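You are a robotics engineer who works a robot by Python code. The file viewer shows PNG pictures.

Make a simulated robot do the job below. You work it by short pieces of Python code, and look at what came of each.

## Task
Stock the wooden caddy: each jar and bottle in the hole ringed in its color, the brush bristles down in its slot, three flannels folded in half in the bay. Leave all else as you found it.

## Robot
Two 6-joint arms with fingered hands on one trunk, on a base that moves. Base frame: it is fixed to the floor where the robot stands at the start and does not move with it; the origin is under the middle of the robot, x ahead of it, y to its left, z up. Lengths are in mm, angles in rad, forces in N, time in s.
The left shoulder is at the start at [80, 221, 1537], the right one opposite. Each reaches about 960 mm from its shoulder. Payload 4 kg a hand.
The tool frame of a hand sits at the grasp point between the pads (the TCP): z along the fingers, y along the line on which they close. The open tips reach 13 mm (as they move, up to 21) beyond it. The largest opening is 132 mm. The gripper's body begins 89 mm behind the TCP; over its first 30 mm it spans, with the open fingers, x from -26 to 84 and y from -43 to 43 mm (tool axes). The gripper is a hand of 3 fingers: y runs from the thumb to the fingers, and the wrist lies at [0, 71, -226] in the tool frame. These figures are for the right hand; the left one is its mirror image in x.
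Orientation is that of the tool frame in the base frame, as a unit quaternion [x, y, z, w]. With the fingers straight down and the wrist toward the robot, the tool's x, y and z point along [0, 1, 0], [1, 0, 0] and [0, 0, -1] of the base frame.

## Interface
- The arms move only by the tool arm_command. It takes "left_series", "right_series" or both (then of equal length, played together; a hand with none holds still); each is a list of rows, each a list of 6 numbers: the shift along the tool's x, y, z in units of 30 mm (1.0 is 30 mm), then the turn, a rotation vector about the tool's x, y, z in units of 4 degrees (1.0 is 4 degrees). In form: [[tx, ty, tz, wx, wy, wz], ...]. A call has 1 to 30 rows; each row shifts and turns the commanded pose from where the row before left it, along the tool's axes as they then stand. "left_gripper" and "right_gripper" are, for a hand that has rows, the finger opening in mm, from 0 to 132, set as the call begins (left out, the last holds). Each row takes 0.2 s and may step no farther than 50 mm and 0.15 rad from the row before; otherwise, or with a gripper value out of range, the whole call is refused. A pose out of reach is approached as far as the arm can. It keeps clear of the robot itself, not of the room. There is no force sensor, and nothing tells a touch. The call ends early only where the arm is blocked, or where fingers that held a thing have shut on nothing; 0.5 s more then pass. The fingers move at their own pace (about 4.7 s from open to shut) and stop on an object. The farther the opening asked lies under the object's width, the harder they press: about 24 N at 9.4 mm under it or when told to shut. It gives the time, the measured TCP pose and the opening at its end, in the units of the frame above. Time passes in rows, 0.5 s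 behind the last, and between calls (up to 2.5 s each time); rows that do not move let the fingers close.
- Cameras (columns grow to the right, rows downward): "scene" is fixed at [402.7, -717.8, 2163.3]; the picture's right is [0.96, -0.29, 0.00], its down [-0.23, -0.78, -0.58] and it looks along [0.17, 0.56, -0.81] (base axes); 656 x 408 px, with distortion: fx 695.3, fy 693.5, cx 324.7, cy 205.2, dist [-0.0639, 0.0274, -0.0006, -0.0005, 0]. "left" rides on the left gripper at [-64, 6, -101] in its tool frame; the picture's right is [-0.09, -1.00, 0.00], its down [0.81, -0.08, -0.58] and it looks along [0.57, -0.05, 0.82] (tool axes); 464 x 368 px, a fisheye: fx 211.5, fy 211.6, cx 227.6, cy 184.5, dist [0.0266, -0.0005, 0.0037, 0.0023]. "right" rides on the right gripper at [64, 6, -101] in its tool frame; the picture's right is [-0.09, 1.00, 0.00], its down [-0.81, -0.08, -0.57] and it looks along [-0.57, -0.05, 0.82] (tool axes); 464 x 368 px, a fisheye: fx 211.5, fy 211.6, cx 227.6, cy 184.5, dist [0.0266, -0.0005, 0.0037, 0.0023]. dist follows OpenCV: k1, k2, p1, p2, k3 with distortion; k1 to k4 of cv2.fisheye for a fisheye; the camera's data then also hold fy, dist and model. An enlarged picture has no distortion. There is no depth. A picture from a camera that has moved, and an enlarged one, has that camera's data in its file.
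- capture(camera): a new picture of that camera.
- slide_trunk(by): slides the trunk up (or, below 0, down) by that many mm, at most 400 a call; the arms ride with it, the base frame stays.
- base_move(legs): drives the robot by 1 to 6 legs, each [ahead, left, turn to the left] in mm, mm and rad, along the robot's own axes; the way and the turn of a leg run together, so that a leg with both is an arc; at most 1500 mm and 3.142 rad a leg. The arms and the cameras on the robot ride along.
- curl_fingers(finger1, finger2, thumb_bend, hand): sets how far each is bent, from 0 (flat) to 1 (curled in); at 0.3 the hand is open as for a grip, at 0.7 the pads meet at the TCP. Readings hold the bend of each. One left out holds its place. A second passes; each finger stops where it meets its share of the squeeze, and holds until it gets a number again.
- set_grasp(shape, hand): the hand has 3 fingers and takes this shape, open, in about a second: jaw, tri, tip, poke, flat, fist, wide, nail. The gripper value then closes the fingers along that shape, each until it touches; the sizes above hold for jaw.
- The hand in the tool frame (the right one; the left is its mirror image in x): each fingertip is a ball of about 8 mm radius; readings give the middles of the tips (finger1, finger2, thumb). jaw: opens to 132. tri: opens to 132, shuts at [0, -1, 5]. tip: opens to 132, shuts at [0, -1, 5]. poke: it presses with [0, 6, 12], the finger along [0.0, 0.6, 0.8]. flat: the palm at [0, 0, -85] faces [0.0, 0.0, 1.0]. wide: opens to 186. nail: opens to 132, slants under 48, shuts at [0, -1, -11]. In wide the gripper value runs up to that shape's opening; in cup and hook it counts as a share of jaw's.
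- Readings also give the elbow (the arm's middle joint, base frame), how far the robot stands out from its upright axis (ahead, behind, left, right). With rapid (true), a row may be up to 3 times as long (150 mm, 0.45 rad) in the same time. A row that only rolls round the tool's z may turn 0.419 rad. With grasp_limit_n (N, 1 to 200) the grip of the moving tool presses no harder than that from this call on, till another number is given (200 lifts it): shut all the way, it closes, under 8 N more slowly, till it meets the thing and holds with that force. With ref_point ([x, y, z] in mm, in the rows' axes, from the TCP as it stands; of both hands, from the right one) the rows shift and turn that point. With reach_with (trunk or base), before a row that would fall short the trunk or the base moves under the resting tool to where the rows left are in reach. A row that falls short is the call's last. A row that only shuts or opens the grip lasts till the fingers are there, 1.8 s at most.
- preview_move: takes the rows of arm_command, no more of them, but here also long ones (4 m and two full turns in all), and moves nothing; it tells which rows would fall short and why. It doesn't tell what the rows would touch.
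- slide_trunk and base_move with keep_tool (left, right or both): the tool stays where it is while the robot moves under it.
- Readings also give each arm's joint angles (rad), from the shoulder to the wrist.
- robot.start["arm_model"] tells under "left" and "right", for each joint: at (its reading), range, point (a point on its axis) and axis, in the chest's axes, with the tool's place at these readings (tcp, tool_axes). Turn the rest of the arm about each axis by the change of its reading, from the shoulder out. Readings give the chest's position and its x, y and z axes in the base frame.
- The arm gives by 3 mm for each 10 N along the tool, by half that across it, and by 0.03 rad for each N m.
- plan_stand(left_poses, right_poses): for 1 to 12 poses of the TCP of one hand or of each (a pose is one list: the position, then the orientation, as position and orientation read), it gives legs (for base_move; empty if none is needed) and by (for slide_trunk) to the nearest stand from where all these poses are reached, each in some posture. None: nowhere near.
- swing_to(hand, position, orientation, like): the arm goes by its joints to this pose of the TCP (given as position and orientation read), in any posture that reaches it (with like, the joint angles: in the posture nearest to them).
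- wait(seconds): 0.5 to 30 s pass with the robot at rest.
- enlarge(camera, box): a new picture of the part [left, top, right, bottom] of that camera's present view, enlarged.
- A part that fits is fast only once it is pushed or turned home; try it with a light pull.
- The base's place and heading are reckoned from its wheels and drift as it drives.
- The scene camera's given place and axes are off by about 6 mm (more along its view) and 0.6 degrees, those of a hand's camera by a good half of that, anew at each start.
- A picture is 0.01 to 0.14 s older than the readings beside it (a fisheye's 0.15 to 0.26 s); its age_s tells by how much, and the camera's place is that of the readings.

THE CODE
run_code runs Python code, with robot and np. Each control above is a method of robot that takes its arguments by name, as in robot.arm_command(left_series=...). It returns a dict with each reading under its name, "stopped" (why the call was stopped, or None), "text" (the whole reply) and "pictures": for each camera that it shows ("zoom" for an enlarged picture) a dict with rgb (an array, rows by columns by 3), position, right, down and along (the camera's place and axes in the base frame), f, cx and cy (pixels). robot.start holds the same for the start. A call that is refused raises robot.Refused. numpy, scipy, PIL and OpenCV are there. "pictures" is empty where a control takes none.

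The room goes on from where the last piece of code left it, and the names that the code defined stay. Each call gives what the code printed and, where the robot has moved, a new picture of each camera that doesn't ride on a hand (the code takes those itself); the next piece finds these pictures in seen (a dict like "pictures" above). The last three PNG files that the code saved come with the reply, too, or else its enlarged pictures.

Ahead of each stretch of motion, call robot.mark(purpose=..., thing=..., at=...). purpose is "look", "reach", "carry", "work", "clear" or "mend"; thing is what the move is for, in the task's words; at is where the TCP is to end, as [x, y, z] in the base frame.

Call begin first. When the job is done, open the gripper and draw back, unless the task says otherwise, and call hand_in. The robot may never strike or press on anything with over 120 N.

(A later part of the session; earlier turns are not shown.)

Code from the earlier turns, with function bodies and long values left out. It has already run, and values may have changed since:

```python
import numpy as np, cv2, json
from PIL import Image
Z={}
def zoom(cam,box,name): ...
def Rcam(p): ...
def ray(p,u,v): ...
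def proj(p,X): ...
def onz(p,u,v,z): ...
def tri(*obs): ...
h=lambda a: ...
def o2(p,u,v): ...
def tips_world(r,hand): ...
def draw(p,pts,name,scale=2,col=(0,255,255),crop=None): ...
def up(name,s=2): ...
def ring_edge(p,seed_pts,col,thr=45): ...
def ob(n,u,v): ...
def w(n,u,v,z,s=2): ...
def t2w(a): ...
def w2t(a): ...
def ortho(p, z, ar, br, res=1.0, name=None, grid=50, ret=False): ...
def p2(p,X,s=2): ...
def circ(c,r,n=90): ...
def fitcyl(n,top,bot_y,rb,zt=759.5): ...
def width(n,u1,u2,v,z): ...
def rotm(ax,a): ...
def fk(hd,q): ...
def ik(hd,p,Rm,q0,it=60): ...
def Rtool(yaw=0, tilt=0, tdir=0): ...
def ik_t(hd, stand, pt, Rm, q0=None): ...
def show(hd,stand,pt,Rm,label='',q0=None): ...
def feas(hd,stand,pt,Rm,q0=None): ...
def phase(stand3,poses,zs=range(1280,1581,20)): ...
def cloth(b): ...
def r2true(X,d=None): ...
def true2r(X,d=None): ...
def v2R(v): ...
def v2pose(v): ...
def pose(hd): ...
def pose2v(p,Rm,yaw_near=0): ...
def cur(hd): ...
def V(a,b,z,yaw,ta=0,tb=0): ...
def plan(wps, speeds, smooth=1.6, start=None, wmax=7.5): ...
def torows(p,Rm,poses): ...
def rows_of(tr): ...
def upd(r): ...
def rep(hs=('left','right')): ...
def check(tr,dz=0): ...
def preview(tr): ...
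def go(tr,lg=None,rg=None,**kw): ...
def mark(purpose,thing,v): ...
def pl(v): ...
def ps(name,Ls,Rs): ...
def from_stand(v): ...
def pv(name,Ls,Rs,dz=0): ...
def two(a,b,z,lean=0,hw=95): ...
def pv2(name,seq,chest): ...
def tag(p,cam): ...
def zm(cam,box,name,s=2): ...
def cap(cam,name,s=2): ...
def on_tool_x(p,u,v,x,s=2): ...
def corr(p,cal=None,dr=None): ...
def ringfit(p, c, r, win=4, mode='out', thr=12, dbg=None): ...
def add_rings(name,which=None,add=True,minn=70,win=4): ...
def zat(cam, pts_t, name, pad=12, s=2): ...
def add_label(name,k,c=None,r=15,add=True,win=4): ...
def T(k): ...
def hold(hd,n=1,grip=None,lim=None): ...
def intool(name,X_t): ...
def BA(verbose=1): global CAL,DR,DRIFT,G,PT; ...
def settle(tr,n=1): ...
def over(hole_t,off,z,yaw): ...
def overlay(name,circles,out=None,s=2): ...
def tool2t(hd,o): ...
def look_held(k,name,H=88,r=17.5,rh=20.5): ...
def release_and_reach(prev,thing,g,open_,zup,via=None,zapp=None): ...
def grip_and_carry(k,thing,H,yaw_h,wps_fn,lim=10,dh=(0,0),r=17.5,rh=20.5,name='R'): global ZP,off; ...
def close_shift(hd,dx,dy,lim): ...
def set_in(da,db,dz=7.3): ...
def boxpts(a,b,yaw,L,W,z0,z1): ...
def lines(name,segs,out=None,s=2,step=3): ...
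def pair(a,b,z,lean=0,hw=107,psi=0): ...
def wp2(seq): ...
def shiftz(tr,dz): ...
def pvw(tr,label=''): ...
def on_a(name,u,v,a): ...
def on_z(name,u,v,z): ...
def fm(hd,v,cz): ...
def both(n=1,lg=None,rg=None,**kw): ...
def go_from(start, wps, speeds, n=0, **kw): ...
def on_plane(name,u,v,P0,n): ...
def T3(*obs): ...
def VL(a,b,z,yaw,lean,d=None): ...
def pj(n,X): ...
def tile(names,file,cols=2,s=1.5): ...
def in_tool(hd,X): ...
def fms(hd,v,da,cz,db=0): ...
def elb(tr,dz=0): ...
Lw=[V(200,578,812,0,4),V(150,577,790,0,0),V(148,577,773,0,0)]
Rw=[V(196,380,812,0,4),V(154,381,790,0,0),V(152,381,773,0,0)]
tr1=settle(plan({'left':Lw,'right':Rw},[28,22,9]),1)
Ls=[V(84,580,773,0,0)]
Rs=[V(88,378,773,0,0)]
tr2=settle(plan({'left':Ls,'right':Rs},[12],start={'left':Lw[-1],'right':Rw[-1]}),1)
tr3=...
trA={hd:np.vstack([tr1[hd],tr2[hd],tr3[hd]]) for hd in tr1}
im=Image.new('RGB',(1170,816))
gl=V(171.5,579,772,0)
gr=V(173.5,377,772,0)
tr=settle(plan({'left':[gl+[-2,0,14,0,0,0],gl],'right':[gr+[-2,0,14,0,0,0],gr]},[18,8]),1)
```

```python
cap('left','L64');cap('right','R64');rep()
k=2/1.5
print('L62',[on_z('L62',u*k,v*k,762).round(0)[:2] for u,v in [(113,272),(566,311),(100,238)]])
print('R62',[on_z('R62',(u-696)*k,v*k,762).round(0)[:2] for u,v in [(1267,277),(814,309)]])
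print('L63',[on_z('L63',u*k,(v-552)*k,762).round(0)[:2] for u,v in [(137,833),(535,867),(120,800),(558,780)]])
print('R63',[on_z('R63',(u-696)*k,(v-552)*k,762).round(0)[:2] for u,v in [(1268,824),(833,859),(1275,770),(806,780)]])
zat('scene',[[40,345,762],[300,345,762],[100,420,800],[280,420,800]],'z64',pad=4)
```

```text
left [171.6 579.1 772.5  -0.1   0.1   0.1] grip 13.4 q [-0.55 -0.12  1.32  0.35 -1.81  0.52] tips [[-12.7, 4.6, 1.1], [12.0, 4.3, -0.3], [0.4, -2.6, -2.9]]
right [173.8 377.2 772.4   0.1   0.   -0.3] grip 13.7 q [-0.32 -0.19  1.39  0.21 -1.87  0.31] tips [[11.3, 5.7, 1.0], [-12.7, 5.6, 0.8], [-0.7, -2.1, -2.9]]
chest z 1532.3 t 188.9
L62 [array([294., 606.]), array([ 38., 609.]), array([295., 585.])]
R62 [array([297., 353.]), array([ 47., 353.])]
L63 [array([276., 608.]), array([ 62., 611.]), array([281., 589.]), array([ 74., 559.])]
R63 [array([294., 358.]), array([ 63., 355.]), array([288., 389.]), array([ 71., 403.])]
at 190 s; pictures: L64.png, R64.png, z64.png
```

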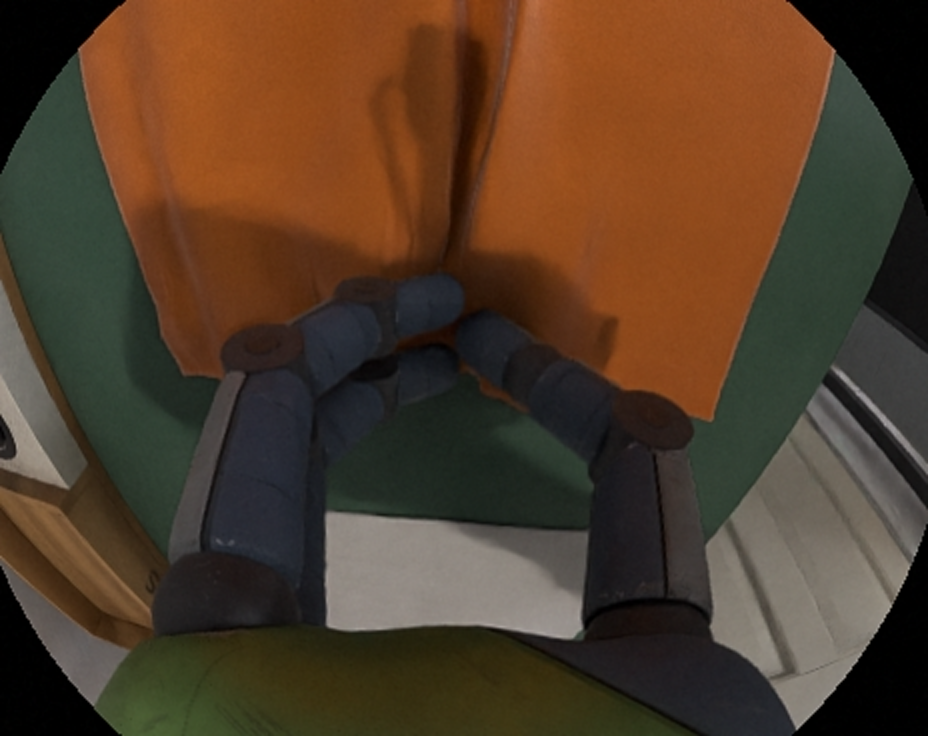

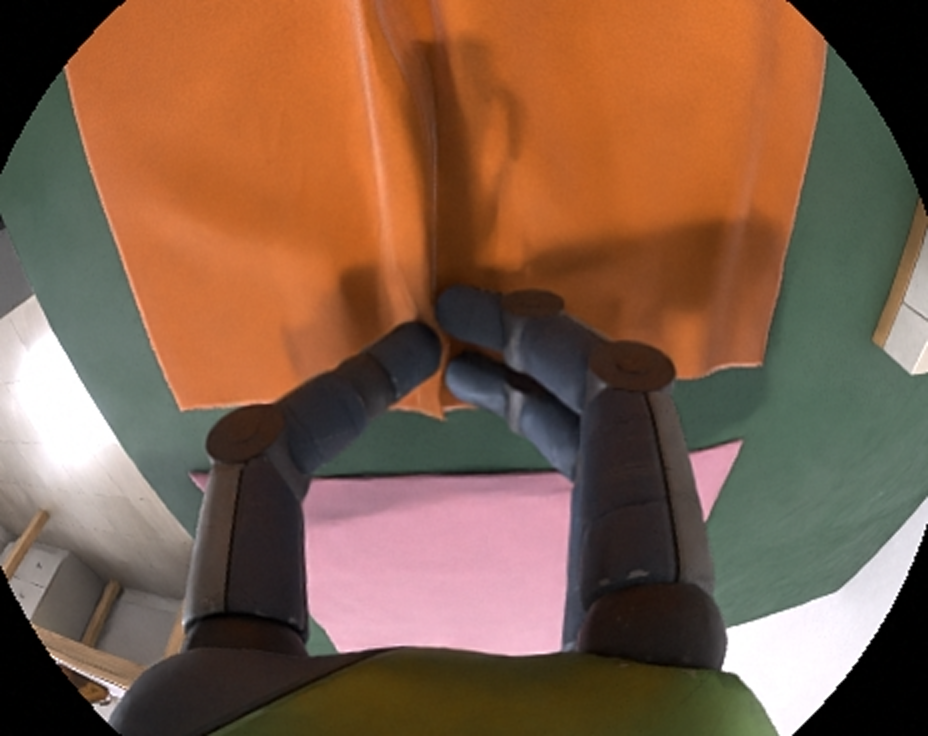

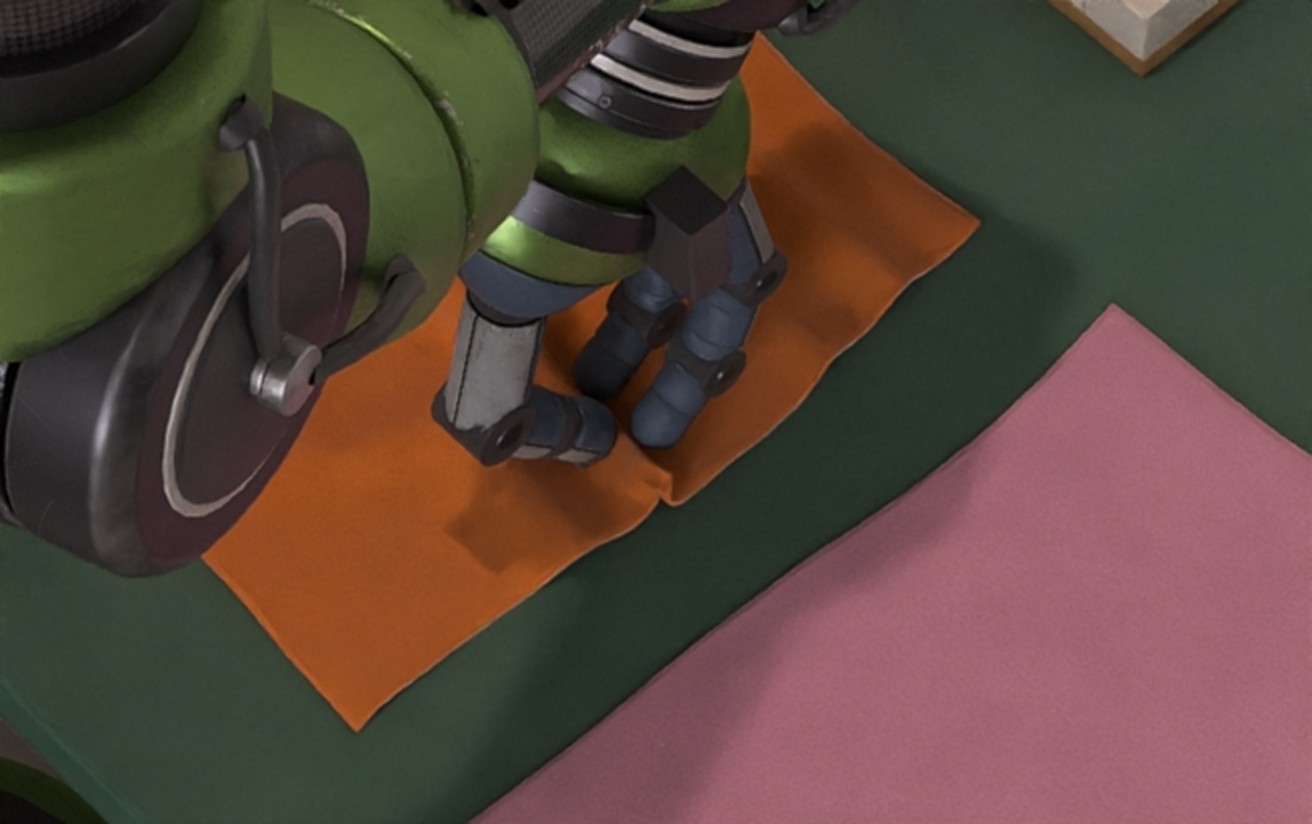

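```python
gl=V(175,579,774,0,1.2);gr=V(179,377,774,0,1.2)
tr=settle(plan({'left':[gl+[-2,0,8,0,0,0],gl+[0,0,8,0,0,0],gl],'right':[gr+[-3,0,8,0,0,0],gr+[0,0,8,0,0,0],gr]},[6,1,5]),2)
mark('reach','orange flannel',gr)
go(tr,lg=32,rg=32);rep()
cap('left','L65',0);cap('right','R65',0)
zm('left',[160,90,300,200],'L65z');zm('right',[160,90,300,200],'R65z')
tile(['L65','R65'],'t1.png')
```

```text
miss left [ 0.6 -0.8  0.9 -0.1 -0.4 -0. ]
  miss right [-0.5 -0.2  1.   0.  -0.5 -0.1]
left [175.6 578.2 774.9  -0.1   0.8  -0. ] grip 31.4 q [-0.55 -0.12  1.33  0.34 -1.81  0.53] tips [[-11.9, 23.1, 4.8], [12.2, 22.9, 5.2], [-0.1, -23.7, 4.0]]
right [178.5 376.8 775.    0.    0.7  -0.1] grip 33.3 q [-0.31 -0.19  1.4   0.2  -1.87  0.3 ] tips [[12.2, 24.6, 5.2], [-12.0, 24.1, 4.4], [-0.3, -23.8, 3.6]]
chest z 1532.5 t 191.8
at 192 s; pictures: scene, L65z.png, R65z.png, t1.png
```

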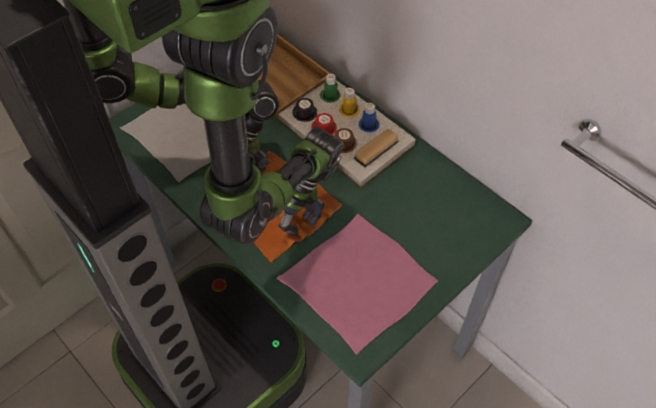

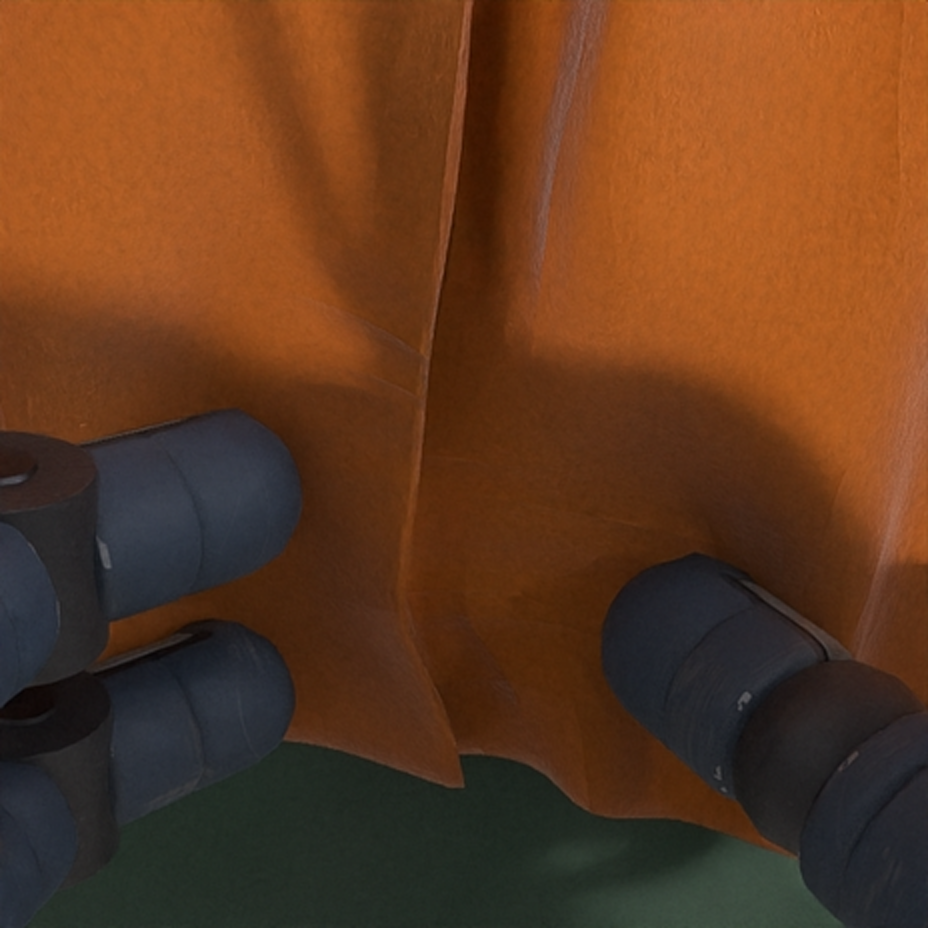

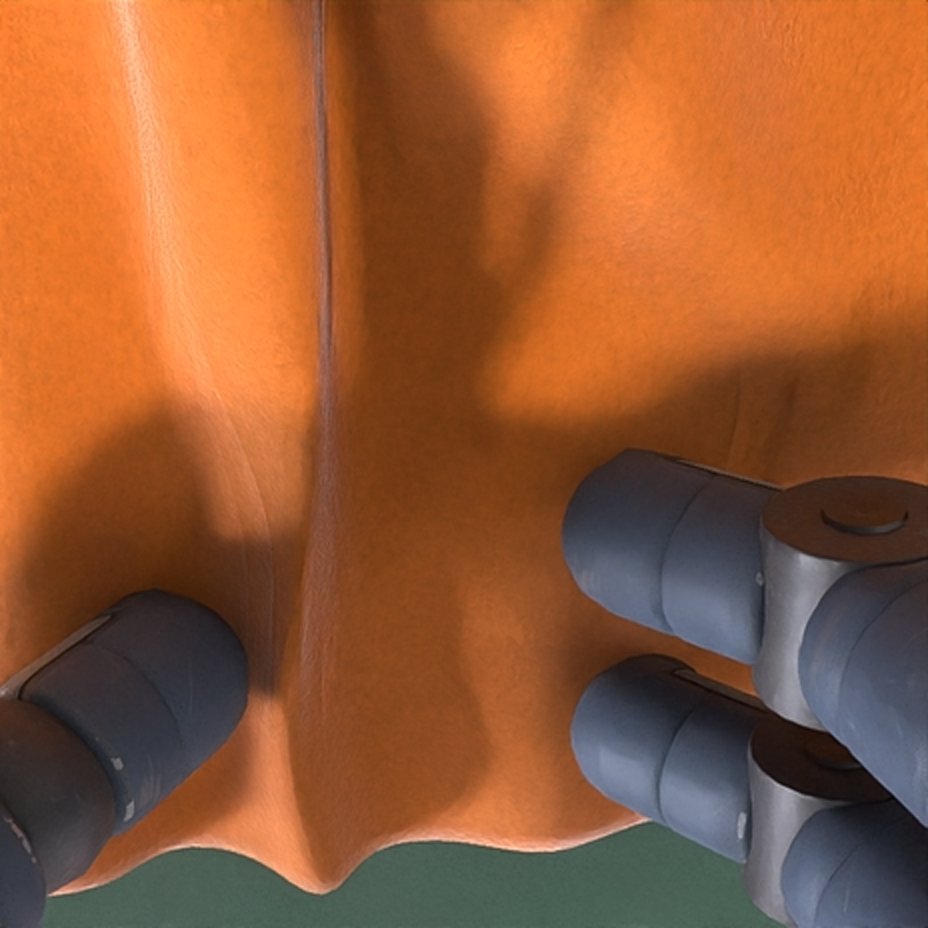

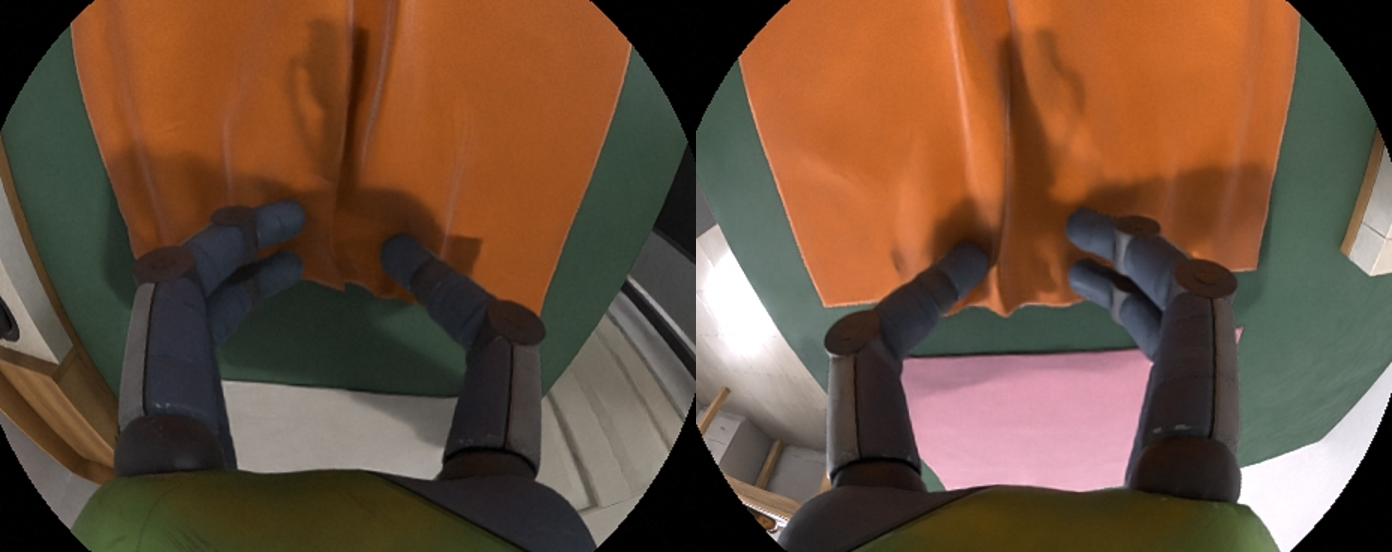

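```python
print('L near',[on_z('L65',u*k,v*k,762).round(0)[:2] for u,v in [(543,315),(556,265),(590,165)]],'far',[on_z('L65',u*k,v*k,762).round(0)[:2] for u,v in [(133,255),(118,210),(92,140)]])
print('R near',[on_z('R65',(u-696)*k,v*k,762).round(0)[:2] for u,v in [(824,307),(806,265),(775,180)]],'far',[on_z('R65',(u-696)*k,v*k,762).round(0)[:2] for u,v in [(1256,270),(1266,225),(1282,140)]])
both(1,0,0,grasp_limit_n=200);both(1,0,0);rep()
cap('left','L66',0);cap('right','R66',0)
zm('left',[160,90,300,200],'L66z');zm('right',[160,90,300,200],'R66z')
tile(['L66','R66'],'t1.png')
```

```text
L near [array([ 59., 611.]), array([ 68., 578.]), array([ 72., 526.])] far [array([280., 594.]), array([283., 569.]), array([290., 535.])]
R near [array([ 62., 355.]), array([ 65., 383.]), array([ 68., 429.])] far [array([294., 357.]), array([292., 384.]), array([291., 425.])]
left [176.7 578.1 774.4   0.    1.1  -0. ] grip 2.2 q [-0.55 -0.12  1.34  0.34 -1.81  0.53] tips [[-12.2, 7.3, 4.6], [12.2, 11.7, 3.9], [0.1, -1.3, 1.1]]
right [179.3 377.  774.2   0.    0.9  -0.1] grip 3.6 q [-0.31 -0.19  1.4   0.2  -1.86  0.31] tips [[11.3, -3.5, 2.8], [-12.5, -3.9, 1.6], [0.5, -9.0, 0.6]]
chest z 1532.3 t 195.2
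at 195 s; pictures: scene, L66z.png, R66z.png, t1.png
```

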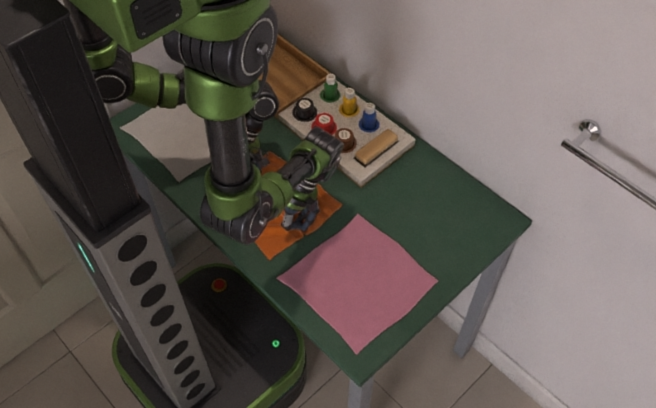

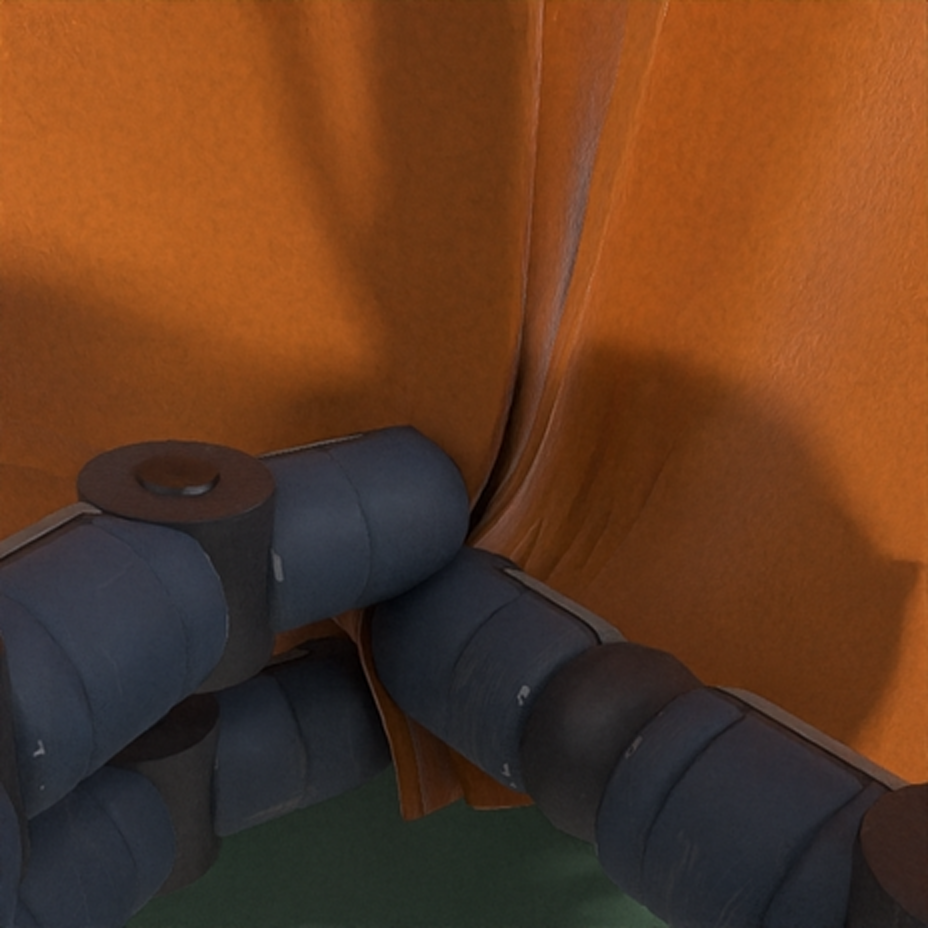

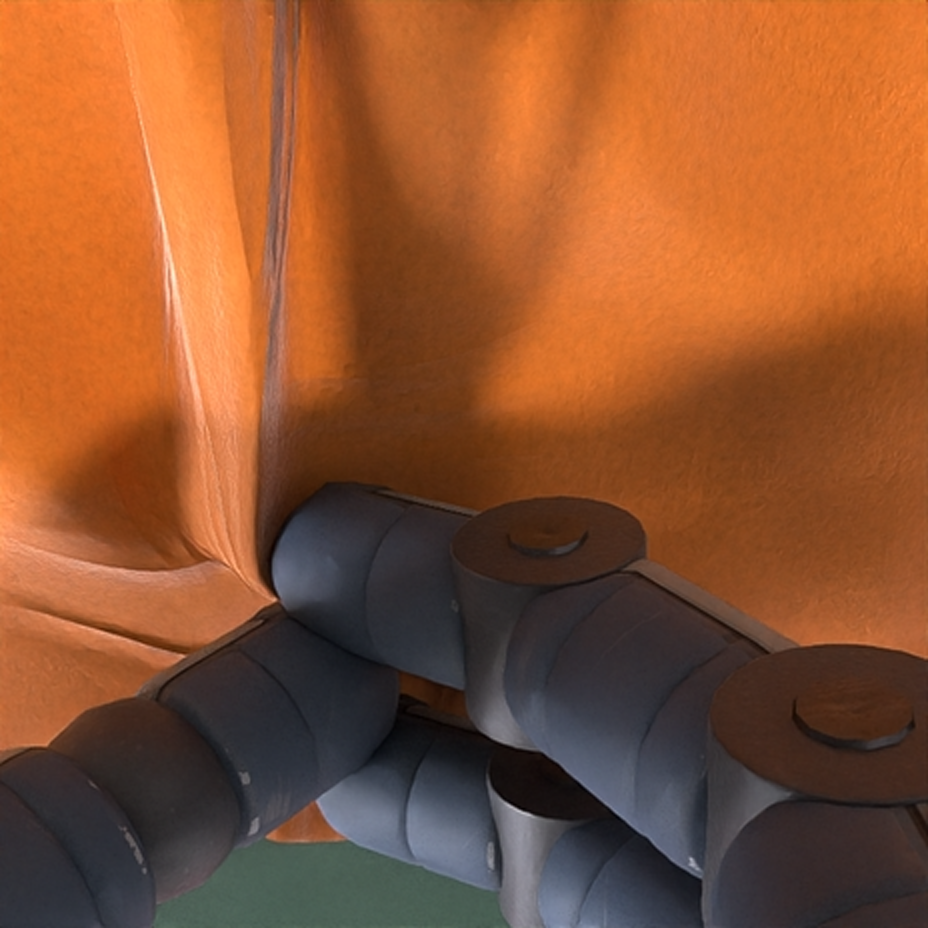

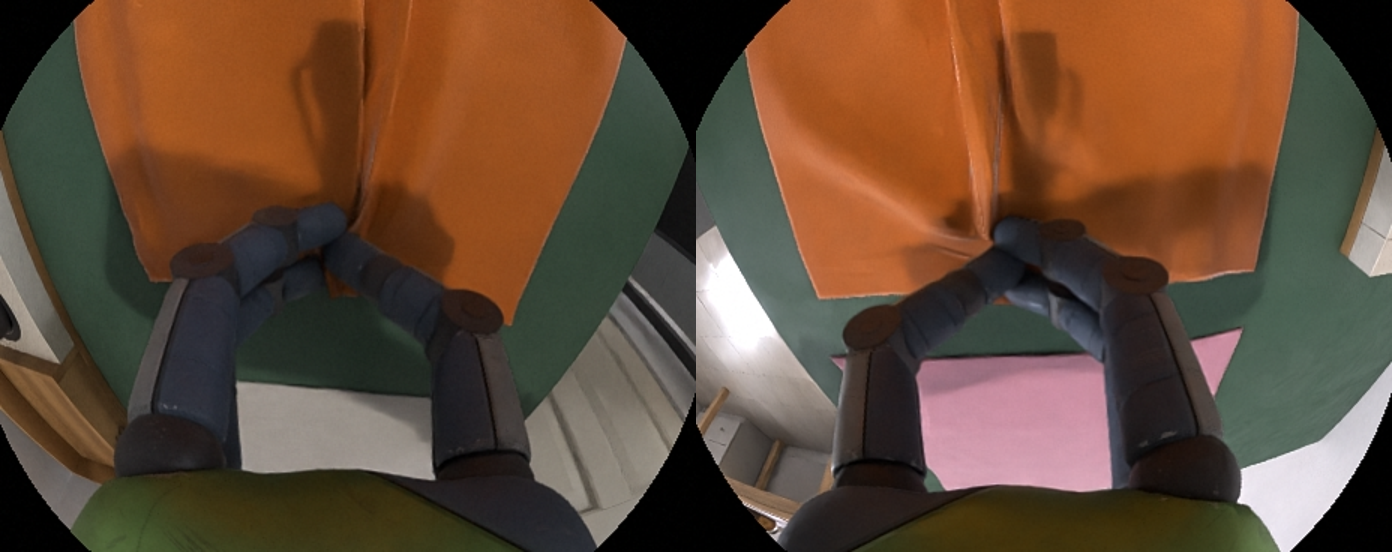

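```python
print('L near',[on_z('L66',u*k,v*k,762).round(0)[:2] for u,v in [(511,325),(533,265),(578,165)]],'far',[on_z('L66',u*k,v*k,762).round(0)[:2] for u,v in [(150,280),(134,250),(100,150)]])
print('R near',[on_z('R66',(u-696)*k,v*k,762).round(0)[:2] for u,v in [(819,297),(800,245),(775,160)]],'far',[on_z('R66',(u-696)*k,v*k,762).round(0)[:2] for u,v in [(1256,270),(1266,225),(1282,140)]])
seq=[pair(178,477.5,795,3,99.5),pair(180,477.5,835,10,98)]
tr=settle(plan(wp2(seq),[9,16]),2)
if pvw(tr):
    mark('carry','orange flannel',seq[-1][1])
    go(tr);rep()
    cap('left','L67');cap('right','R67');zat('scene',[[40,345,762],[300,345,762],[100,480,850],[280,480,850]],'z67',pad=4)
```

```text
L near [array([ 79., 619.]), array([ 84., 579.]), array([ 80., 527.])] far [array([275., 609.]), array([280., 591.]), array([288., 540.])]
R near [array([ 64., 363.]), array([ 69., 395.]), array([ 74., 438.])] far [array([295., 358.]), array([292., 384.]), array([291., 425.])]
 every row is in reach
STOPPED: stopped in row 9 (right hand): the held thing left the tool; the commanded pose is now the measured one
  miss left [-1.6  1.  -0.7  0.1  0.1  0.1]
  miss right [-0.3 -0.7 -0.7  0.   0.4  0.2]
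left [178.4 576.5 834.3   0.1  10.1   0.1] grip 1.4 q [-0.62 -0.26  1.67  0.3  -1.84  0.64] tips [[-11.4, 3.5, 4.0], [12.2, 11.7, 3.9], [0.0, 0.8, -0.4]]
right [179.7 378.8 834.3   0.   10.4   0.2] grip 0.0 q [-0.36 -0.35  1.74  0.19 -1.88  0.38] tips [[12.0, 1.5, 3.6], [-12.3, 1.7, 3.5], [-0.1, -6.1, 2.9]]
chest z 1532.3 t 197.6
at 198 s; pictures: scene, L67.png, R67.png, z67.png
```

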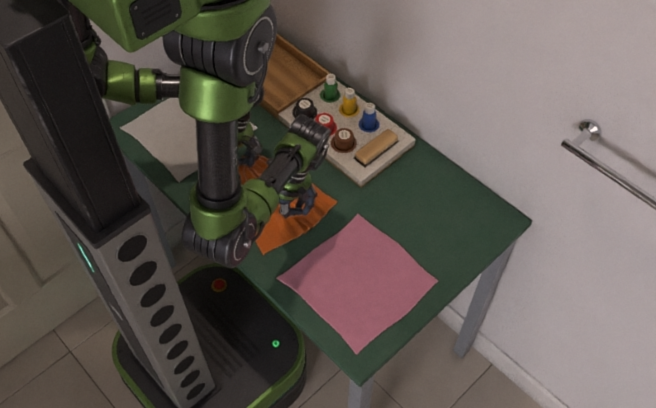

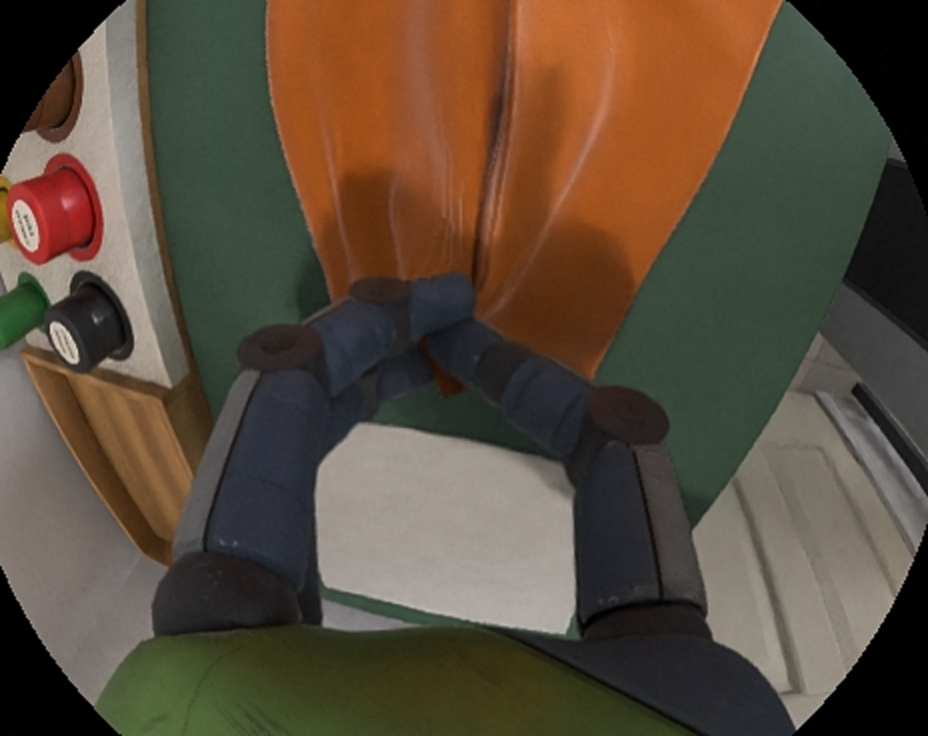

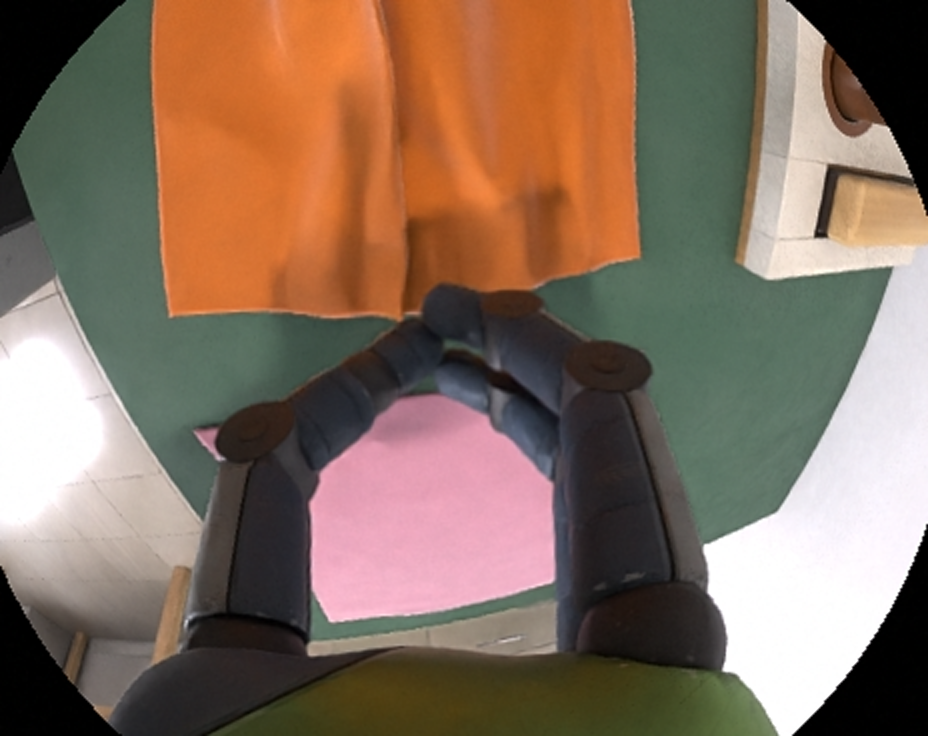

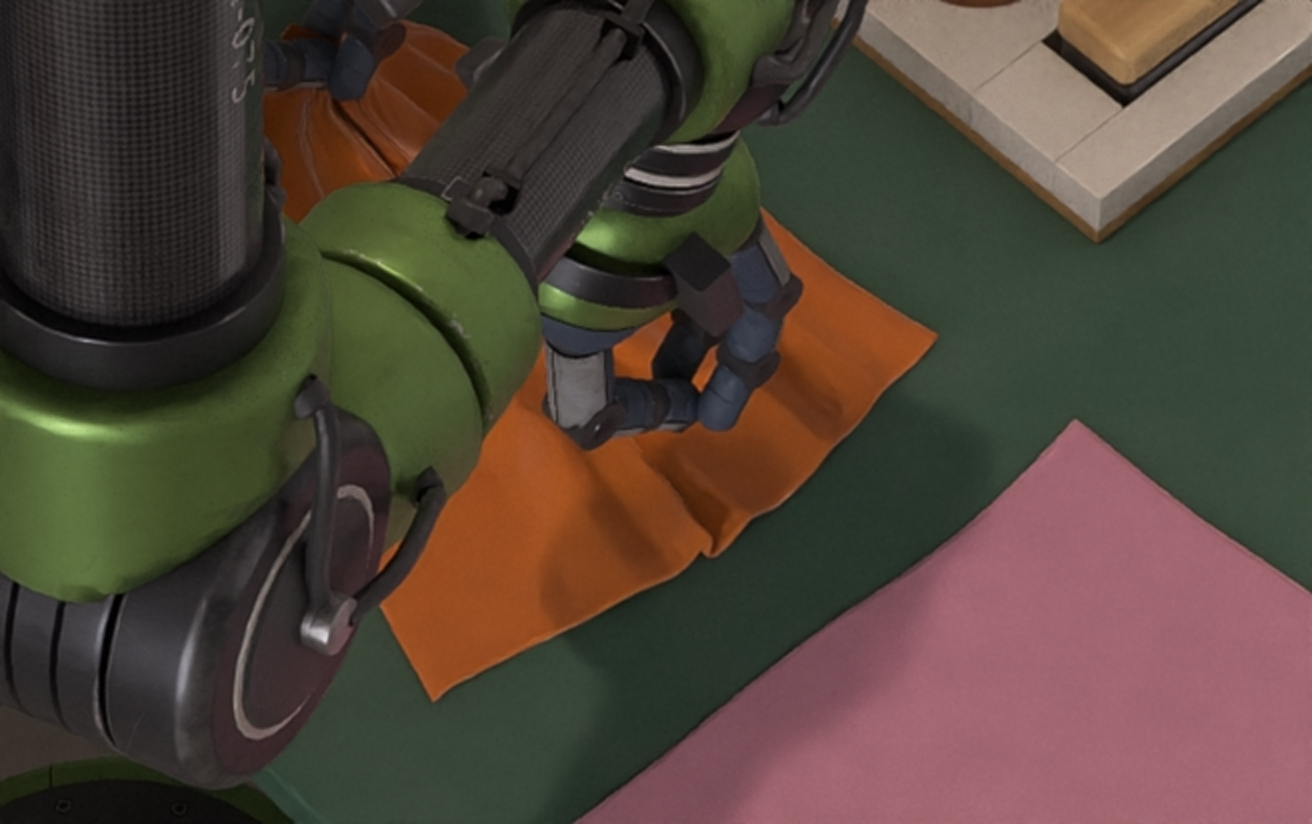

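```python
print('R near',[on_z('R67',u,v,762).round(0)[:2] for u,v in [(169,316),(163,230),(155,120),(153,20)]],'far',[on_z('R67',u,v,762).round(0)[:2] for u,v in [(640,258),(636,180),(635,100),(631,5)]])
print('R side',[on_z('R67',u,v,762).round(0)[:2] for u,v in [(290,313),(380,317),(540,282),(600,266)]])
print('ridge end',T3(('R67',402,318),('z67',708,545)),'S',[on_z('z67',u,v,762).round(0)[:2] for u,v in [(433,701),(938,338),(712,557),(690,568),(745,520)]])
for z in (770,780,790): print(z,[on_z('R67',u,v,z).round(0)[:2] for u,v in [(405,250),(398,130),(382,5)]],[on_z('L67',u,v,z).round(0)[:2] for u,v in [(512,5),(500,130)]])
print('L near',[on_z('L67',u,v,762).round(0)[:2] for u,v in [(595,375),(640,280),(720,150),(780,5)]],'far',[on_z('L67',u,v,762).round(0)[:2] for u,v in [(331,295),(300,200),(270,80),(268,5)]])
zm('right',[120,0,290,170],'R67z');zm('left',[150,0,340,200],'L67z')
```

```text
R near [array([ 61., 383.]), array([ 74., 422.]), array([ 84., 468.]), array([ 91., 508.])] far [array([291., 372.]), array([286., 412.]), array([284., 449.]), array([283., 493.])]
R side [array([120., 371.]), array([160., 360.]), array([236., 365.]), array([268., 370.])]
ridge end (array([169., 360., 765.]), [0.4, 0.4]) S [array([ 58., 380.]), array([292., 370.]), array([168., 357.]), array([159., 359.]), array([187., 360.])]
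770 [array([176., 392.]), array([179., 441.]), array([179., 489.])] [array([180., 471.]), array([179., 520.])]
780 [array([175., 396.]), array([179., 441.]), array([179., 486.])] [array([179., 473.]), array([178., 519.])]
790 [array([175., 399.]), array([178., 441.]), array([178., 484.])] [array([179., 476.]), array([178., 519.])]
L near [array([117., 625.]), array([110., 572.]), array([ 90., 508.]), array([ 77., 440.])] far [array([253., 605.]), array([268., 558.]), array([283., 501.]), array([285., 466.])]
at 198 s; pictures: R67z.png, L67z.png
```

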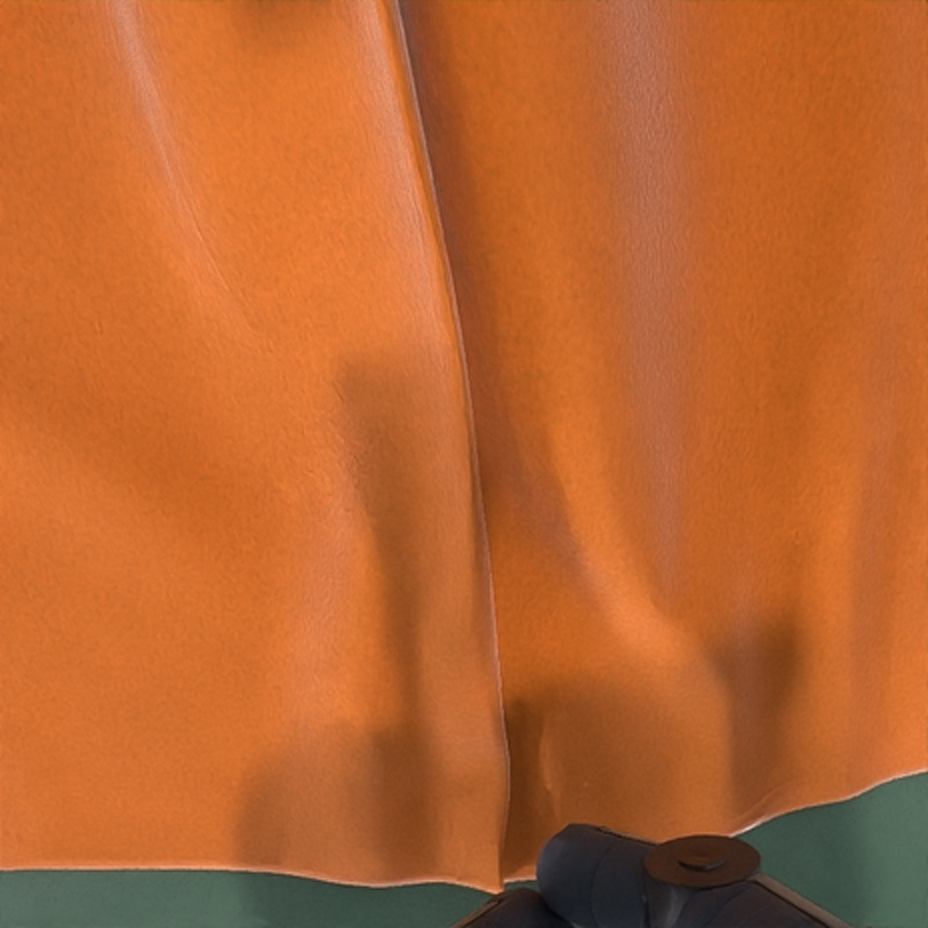

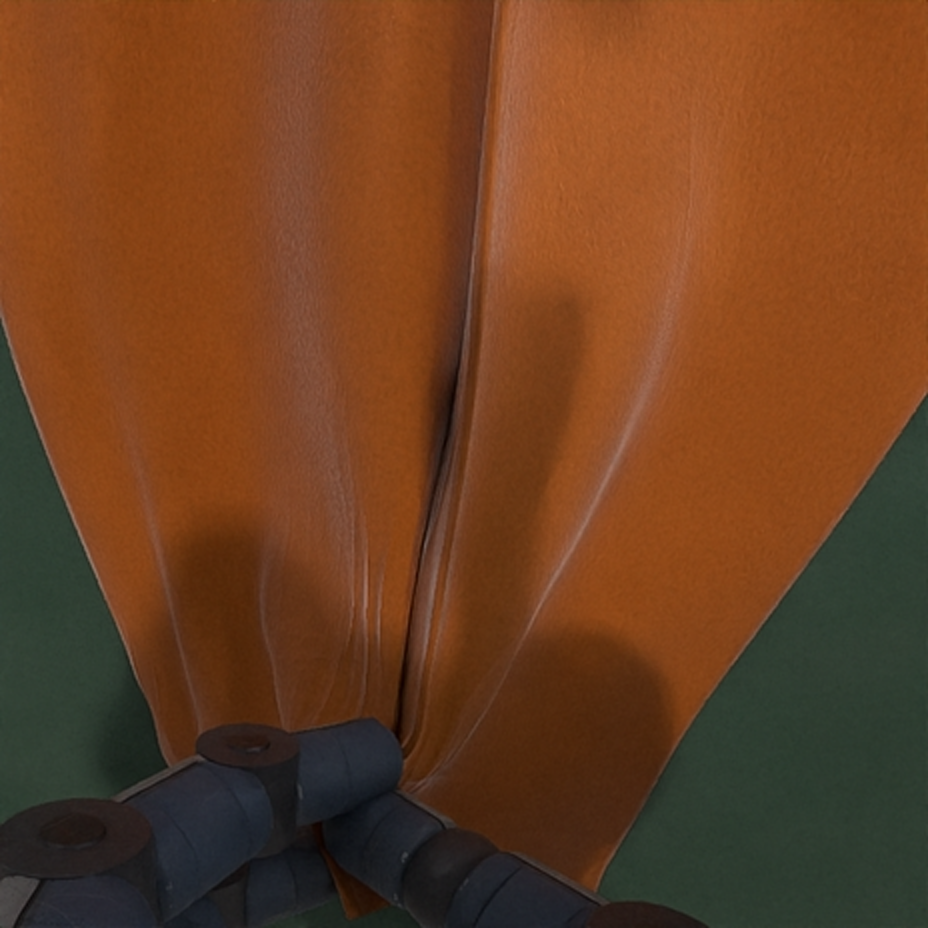

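```python
A0=V(184,389,775,0,-4)
tr=settle(plan({'right':[V(184,386,800,0,0),A0+[0,0,8,0,0,0],A0]},[14,10,6]),2)
tr2=settle(plan({'right':[A0+[-26,0,0,0,0,0]]},[7],start={'right':A0}),1)
trA={'right':np.vstack([tr['right'],tr2['right']])}
check(trA)
if pvw(trA):
    mark('mend','orange flannel',trA['right'][-1])
    go(trA,rg=40);rep()
    cap('right','R68');zm('right',[160,90,300,200],'R68z');zat('scene',[[100,345,762],[240,345,762],[120,420,800],[240,420,800]],'z68',pad=4)
```

```text
check right rows 17 err 0.0 margin (np.float64(0.05), 4, 4) end q [-0.35 -0.17  1.36  0.26 -1.92  0.35] wrist max a 270 b 389 elbow min z 1155
 every row is in reach
  miss right [ 1.6  0.4  1.3 -0.   0.2 -0. ]
left [178.7 576.7 834.2   0.1  10.   -0. ] grip 1.4 q [-0.62 -0.26  1.67  0.3  -1.84  0.64] tips [[-11.4, 3.5, 4.0], [12.2, 11.7, 3.9], [0.0, 0.8, -0.4]]
right [159.6 389.4 776.3  -0.   -3.8  -0. ] grip 31.6 q [-0.35 -0.18  1.38  0.26 -1.92  0.35] tips [[11.6, 23.4, 5.6], [-11.6, 27.0, 4.7], [0.0, -22.5, 3.7]]
chest z 1532.3 t 201.6
at 202 s; pictures: scene, R68.png, R68z.png, z68.png
```

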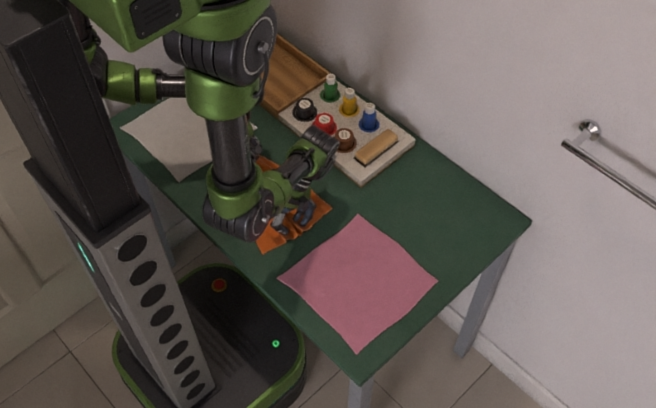

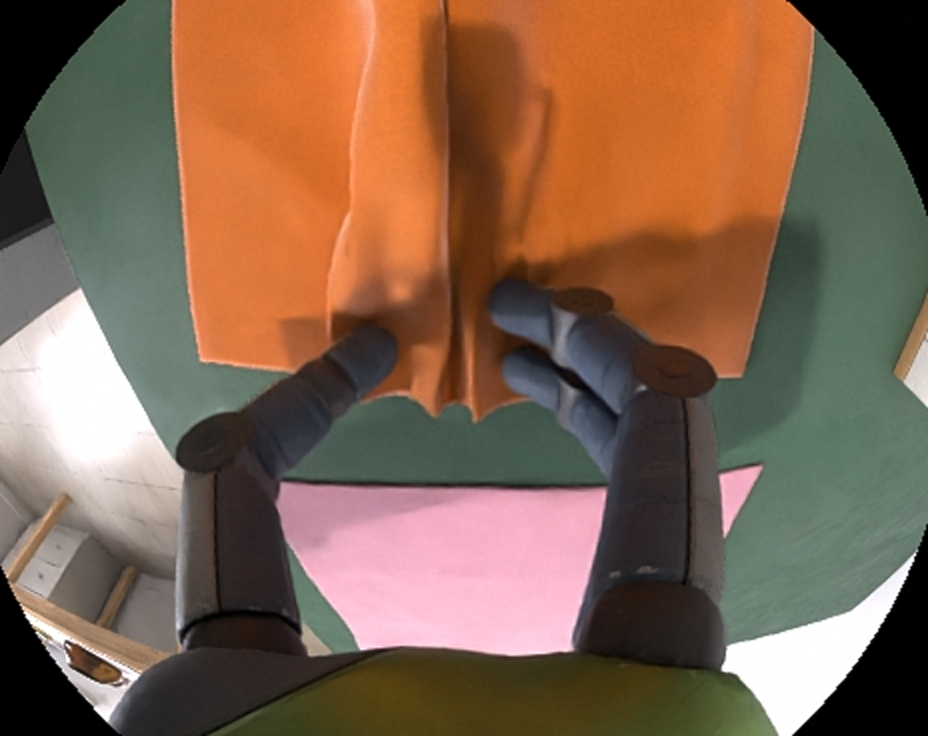

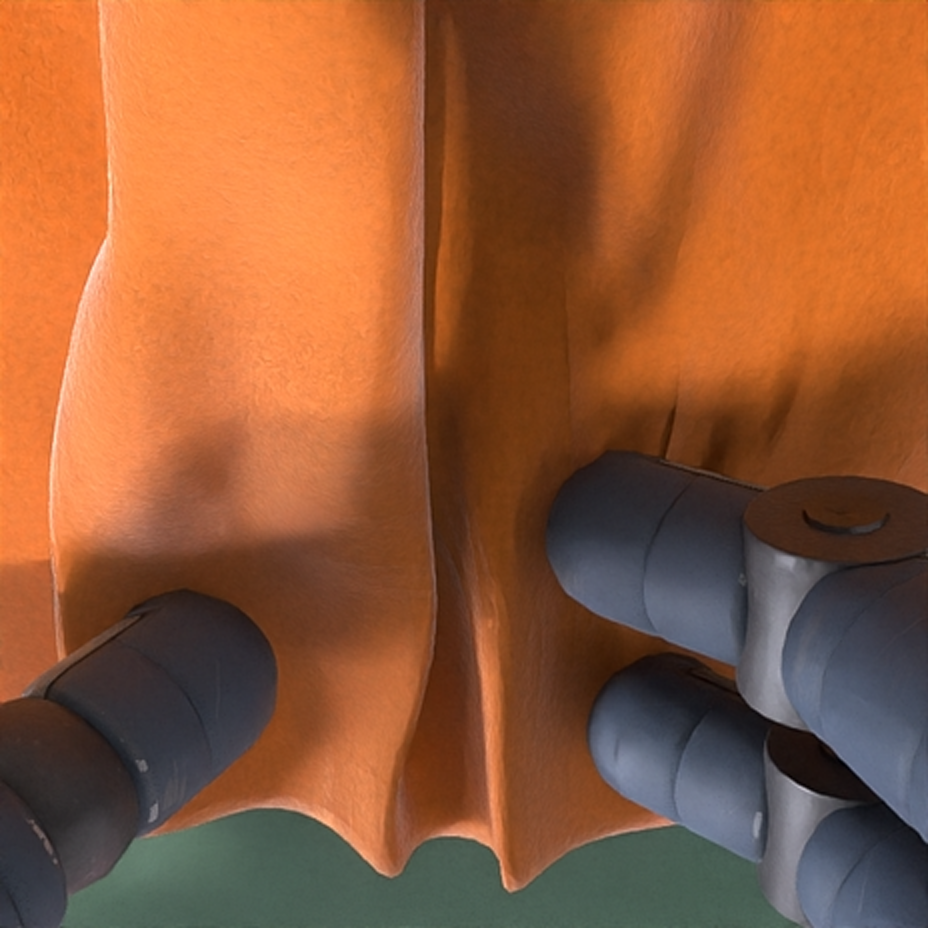

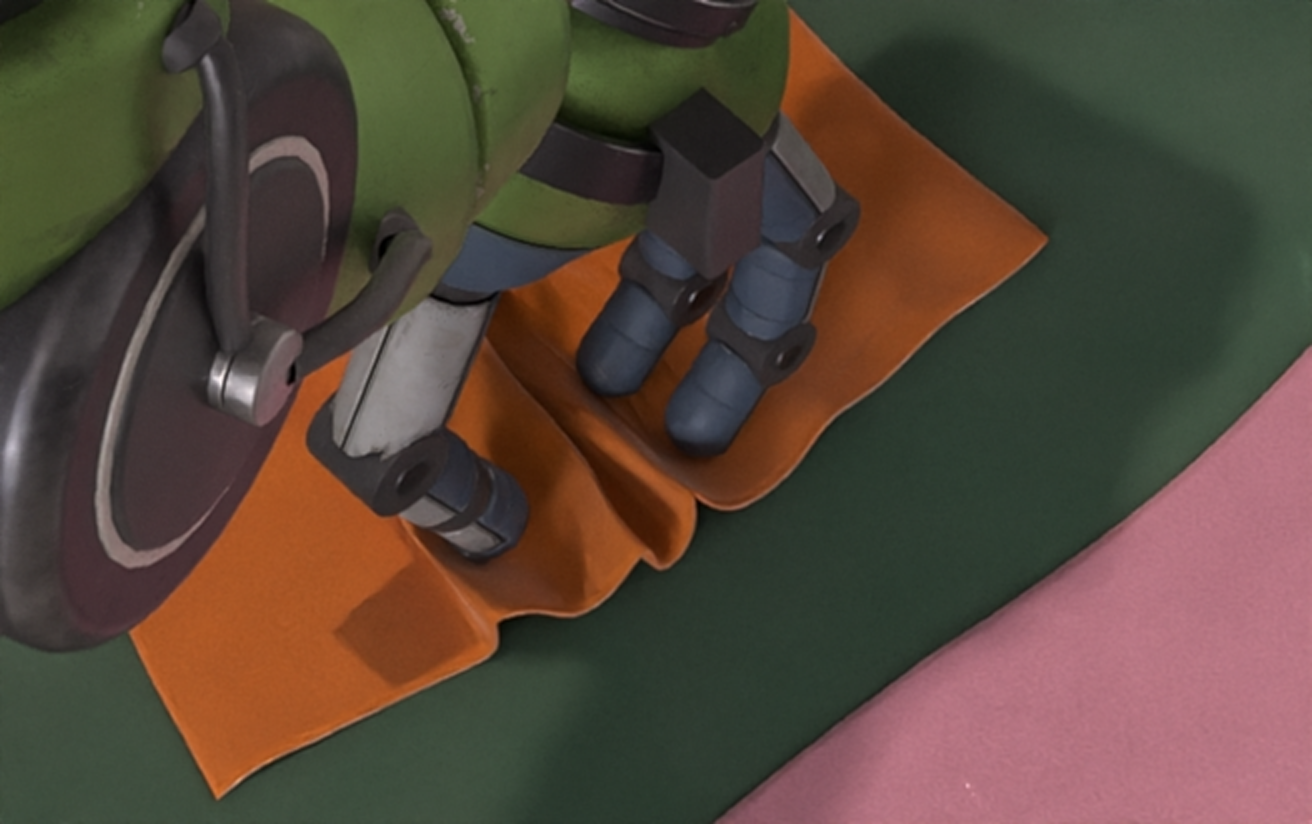

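```python
print([on_z('z68',u,v,762).round(0)[:2] for u,v in [(218,797),(1047,240),(490,655),(575,615),(660,568),(735,510)]])
G=V(160.5,389,773.6,0,0.8)
tr=settle(plan({'right':[G]},[3],wmax=2.5),1)
mark('mend','orange flannel',G)
go(tr);hold('right',1,0,200);hold('right',1,0);rep()
cap('right','R69');zm('right',[160,90,300,200],'R69z');zat('scene',[[100,345,762],[240,345,762],[120,420,800],[240,420,800]],'z69',pad=4)
```

```text
[array([ 58., 381.]), array([269., 365.]), array([119., 368.]), array([137., 364.]), array([157., 360.]), array([177., 360.])]
  miss right [-1.7  0.3  1.   0.1 -0.3  0. ]
left [178.6 576.5 834.2   0.1  10.   -0. ] grip 1.4 q [-0.62 -0.26  1.67  0.3  -1.84  0.64] tips [[-11.4, 3.5, 4.0], [12.2, 11.7, 3.9], [0.0, 0.8, -0.4]]
right [159.1 388.5 772.6   0.1   0.6   0.1] grip 12.9 q [-0.38 -0.22  1.42  0.24 -1.84  0.36] tips [[11.9, 7.3, 2.7], [-11.7, 10.0, 3.4], [-0.2, -4.7, -1.6]]
chest z 1532.3 t 204.3
at 204 s; pictures: scene, R69.png, R69z.png, z69.png
```

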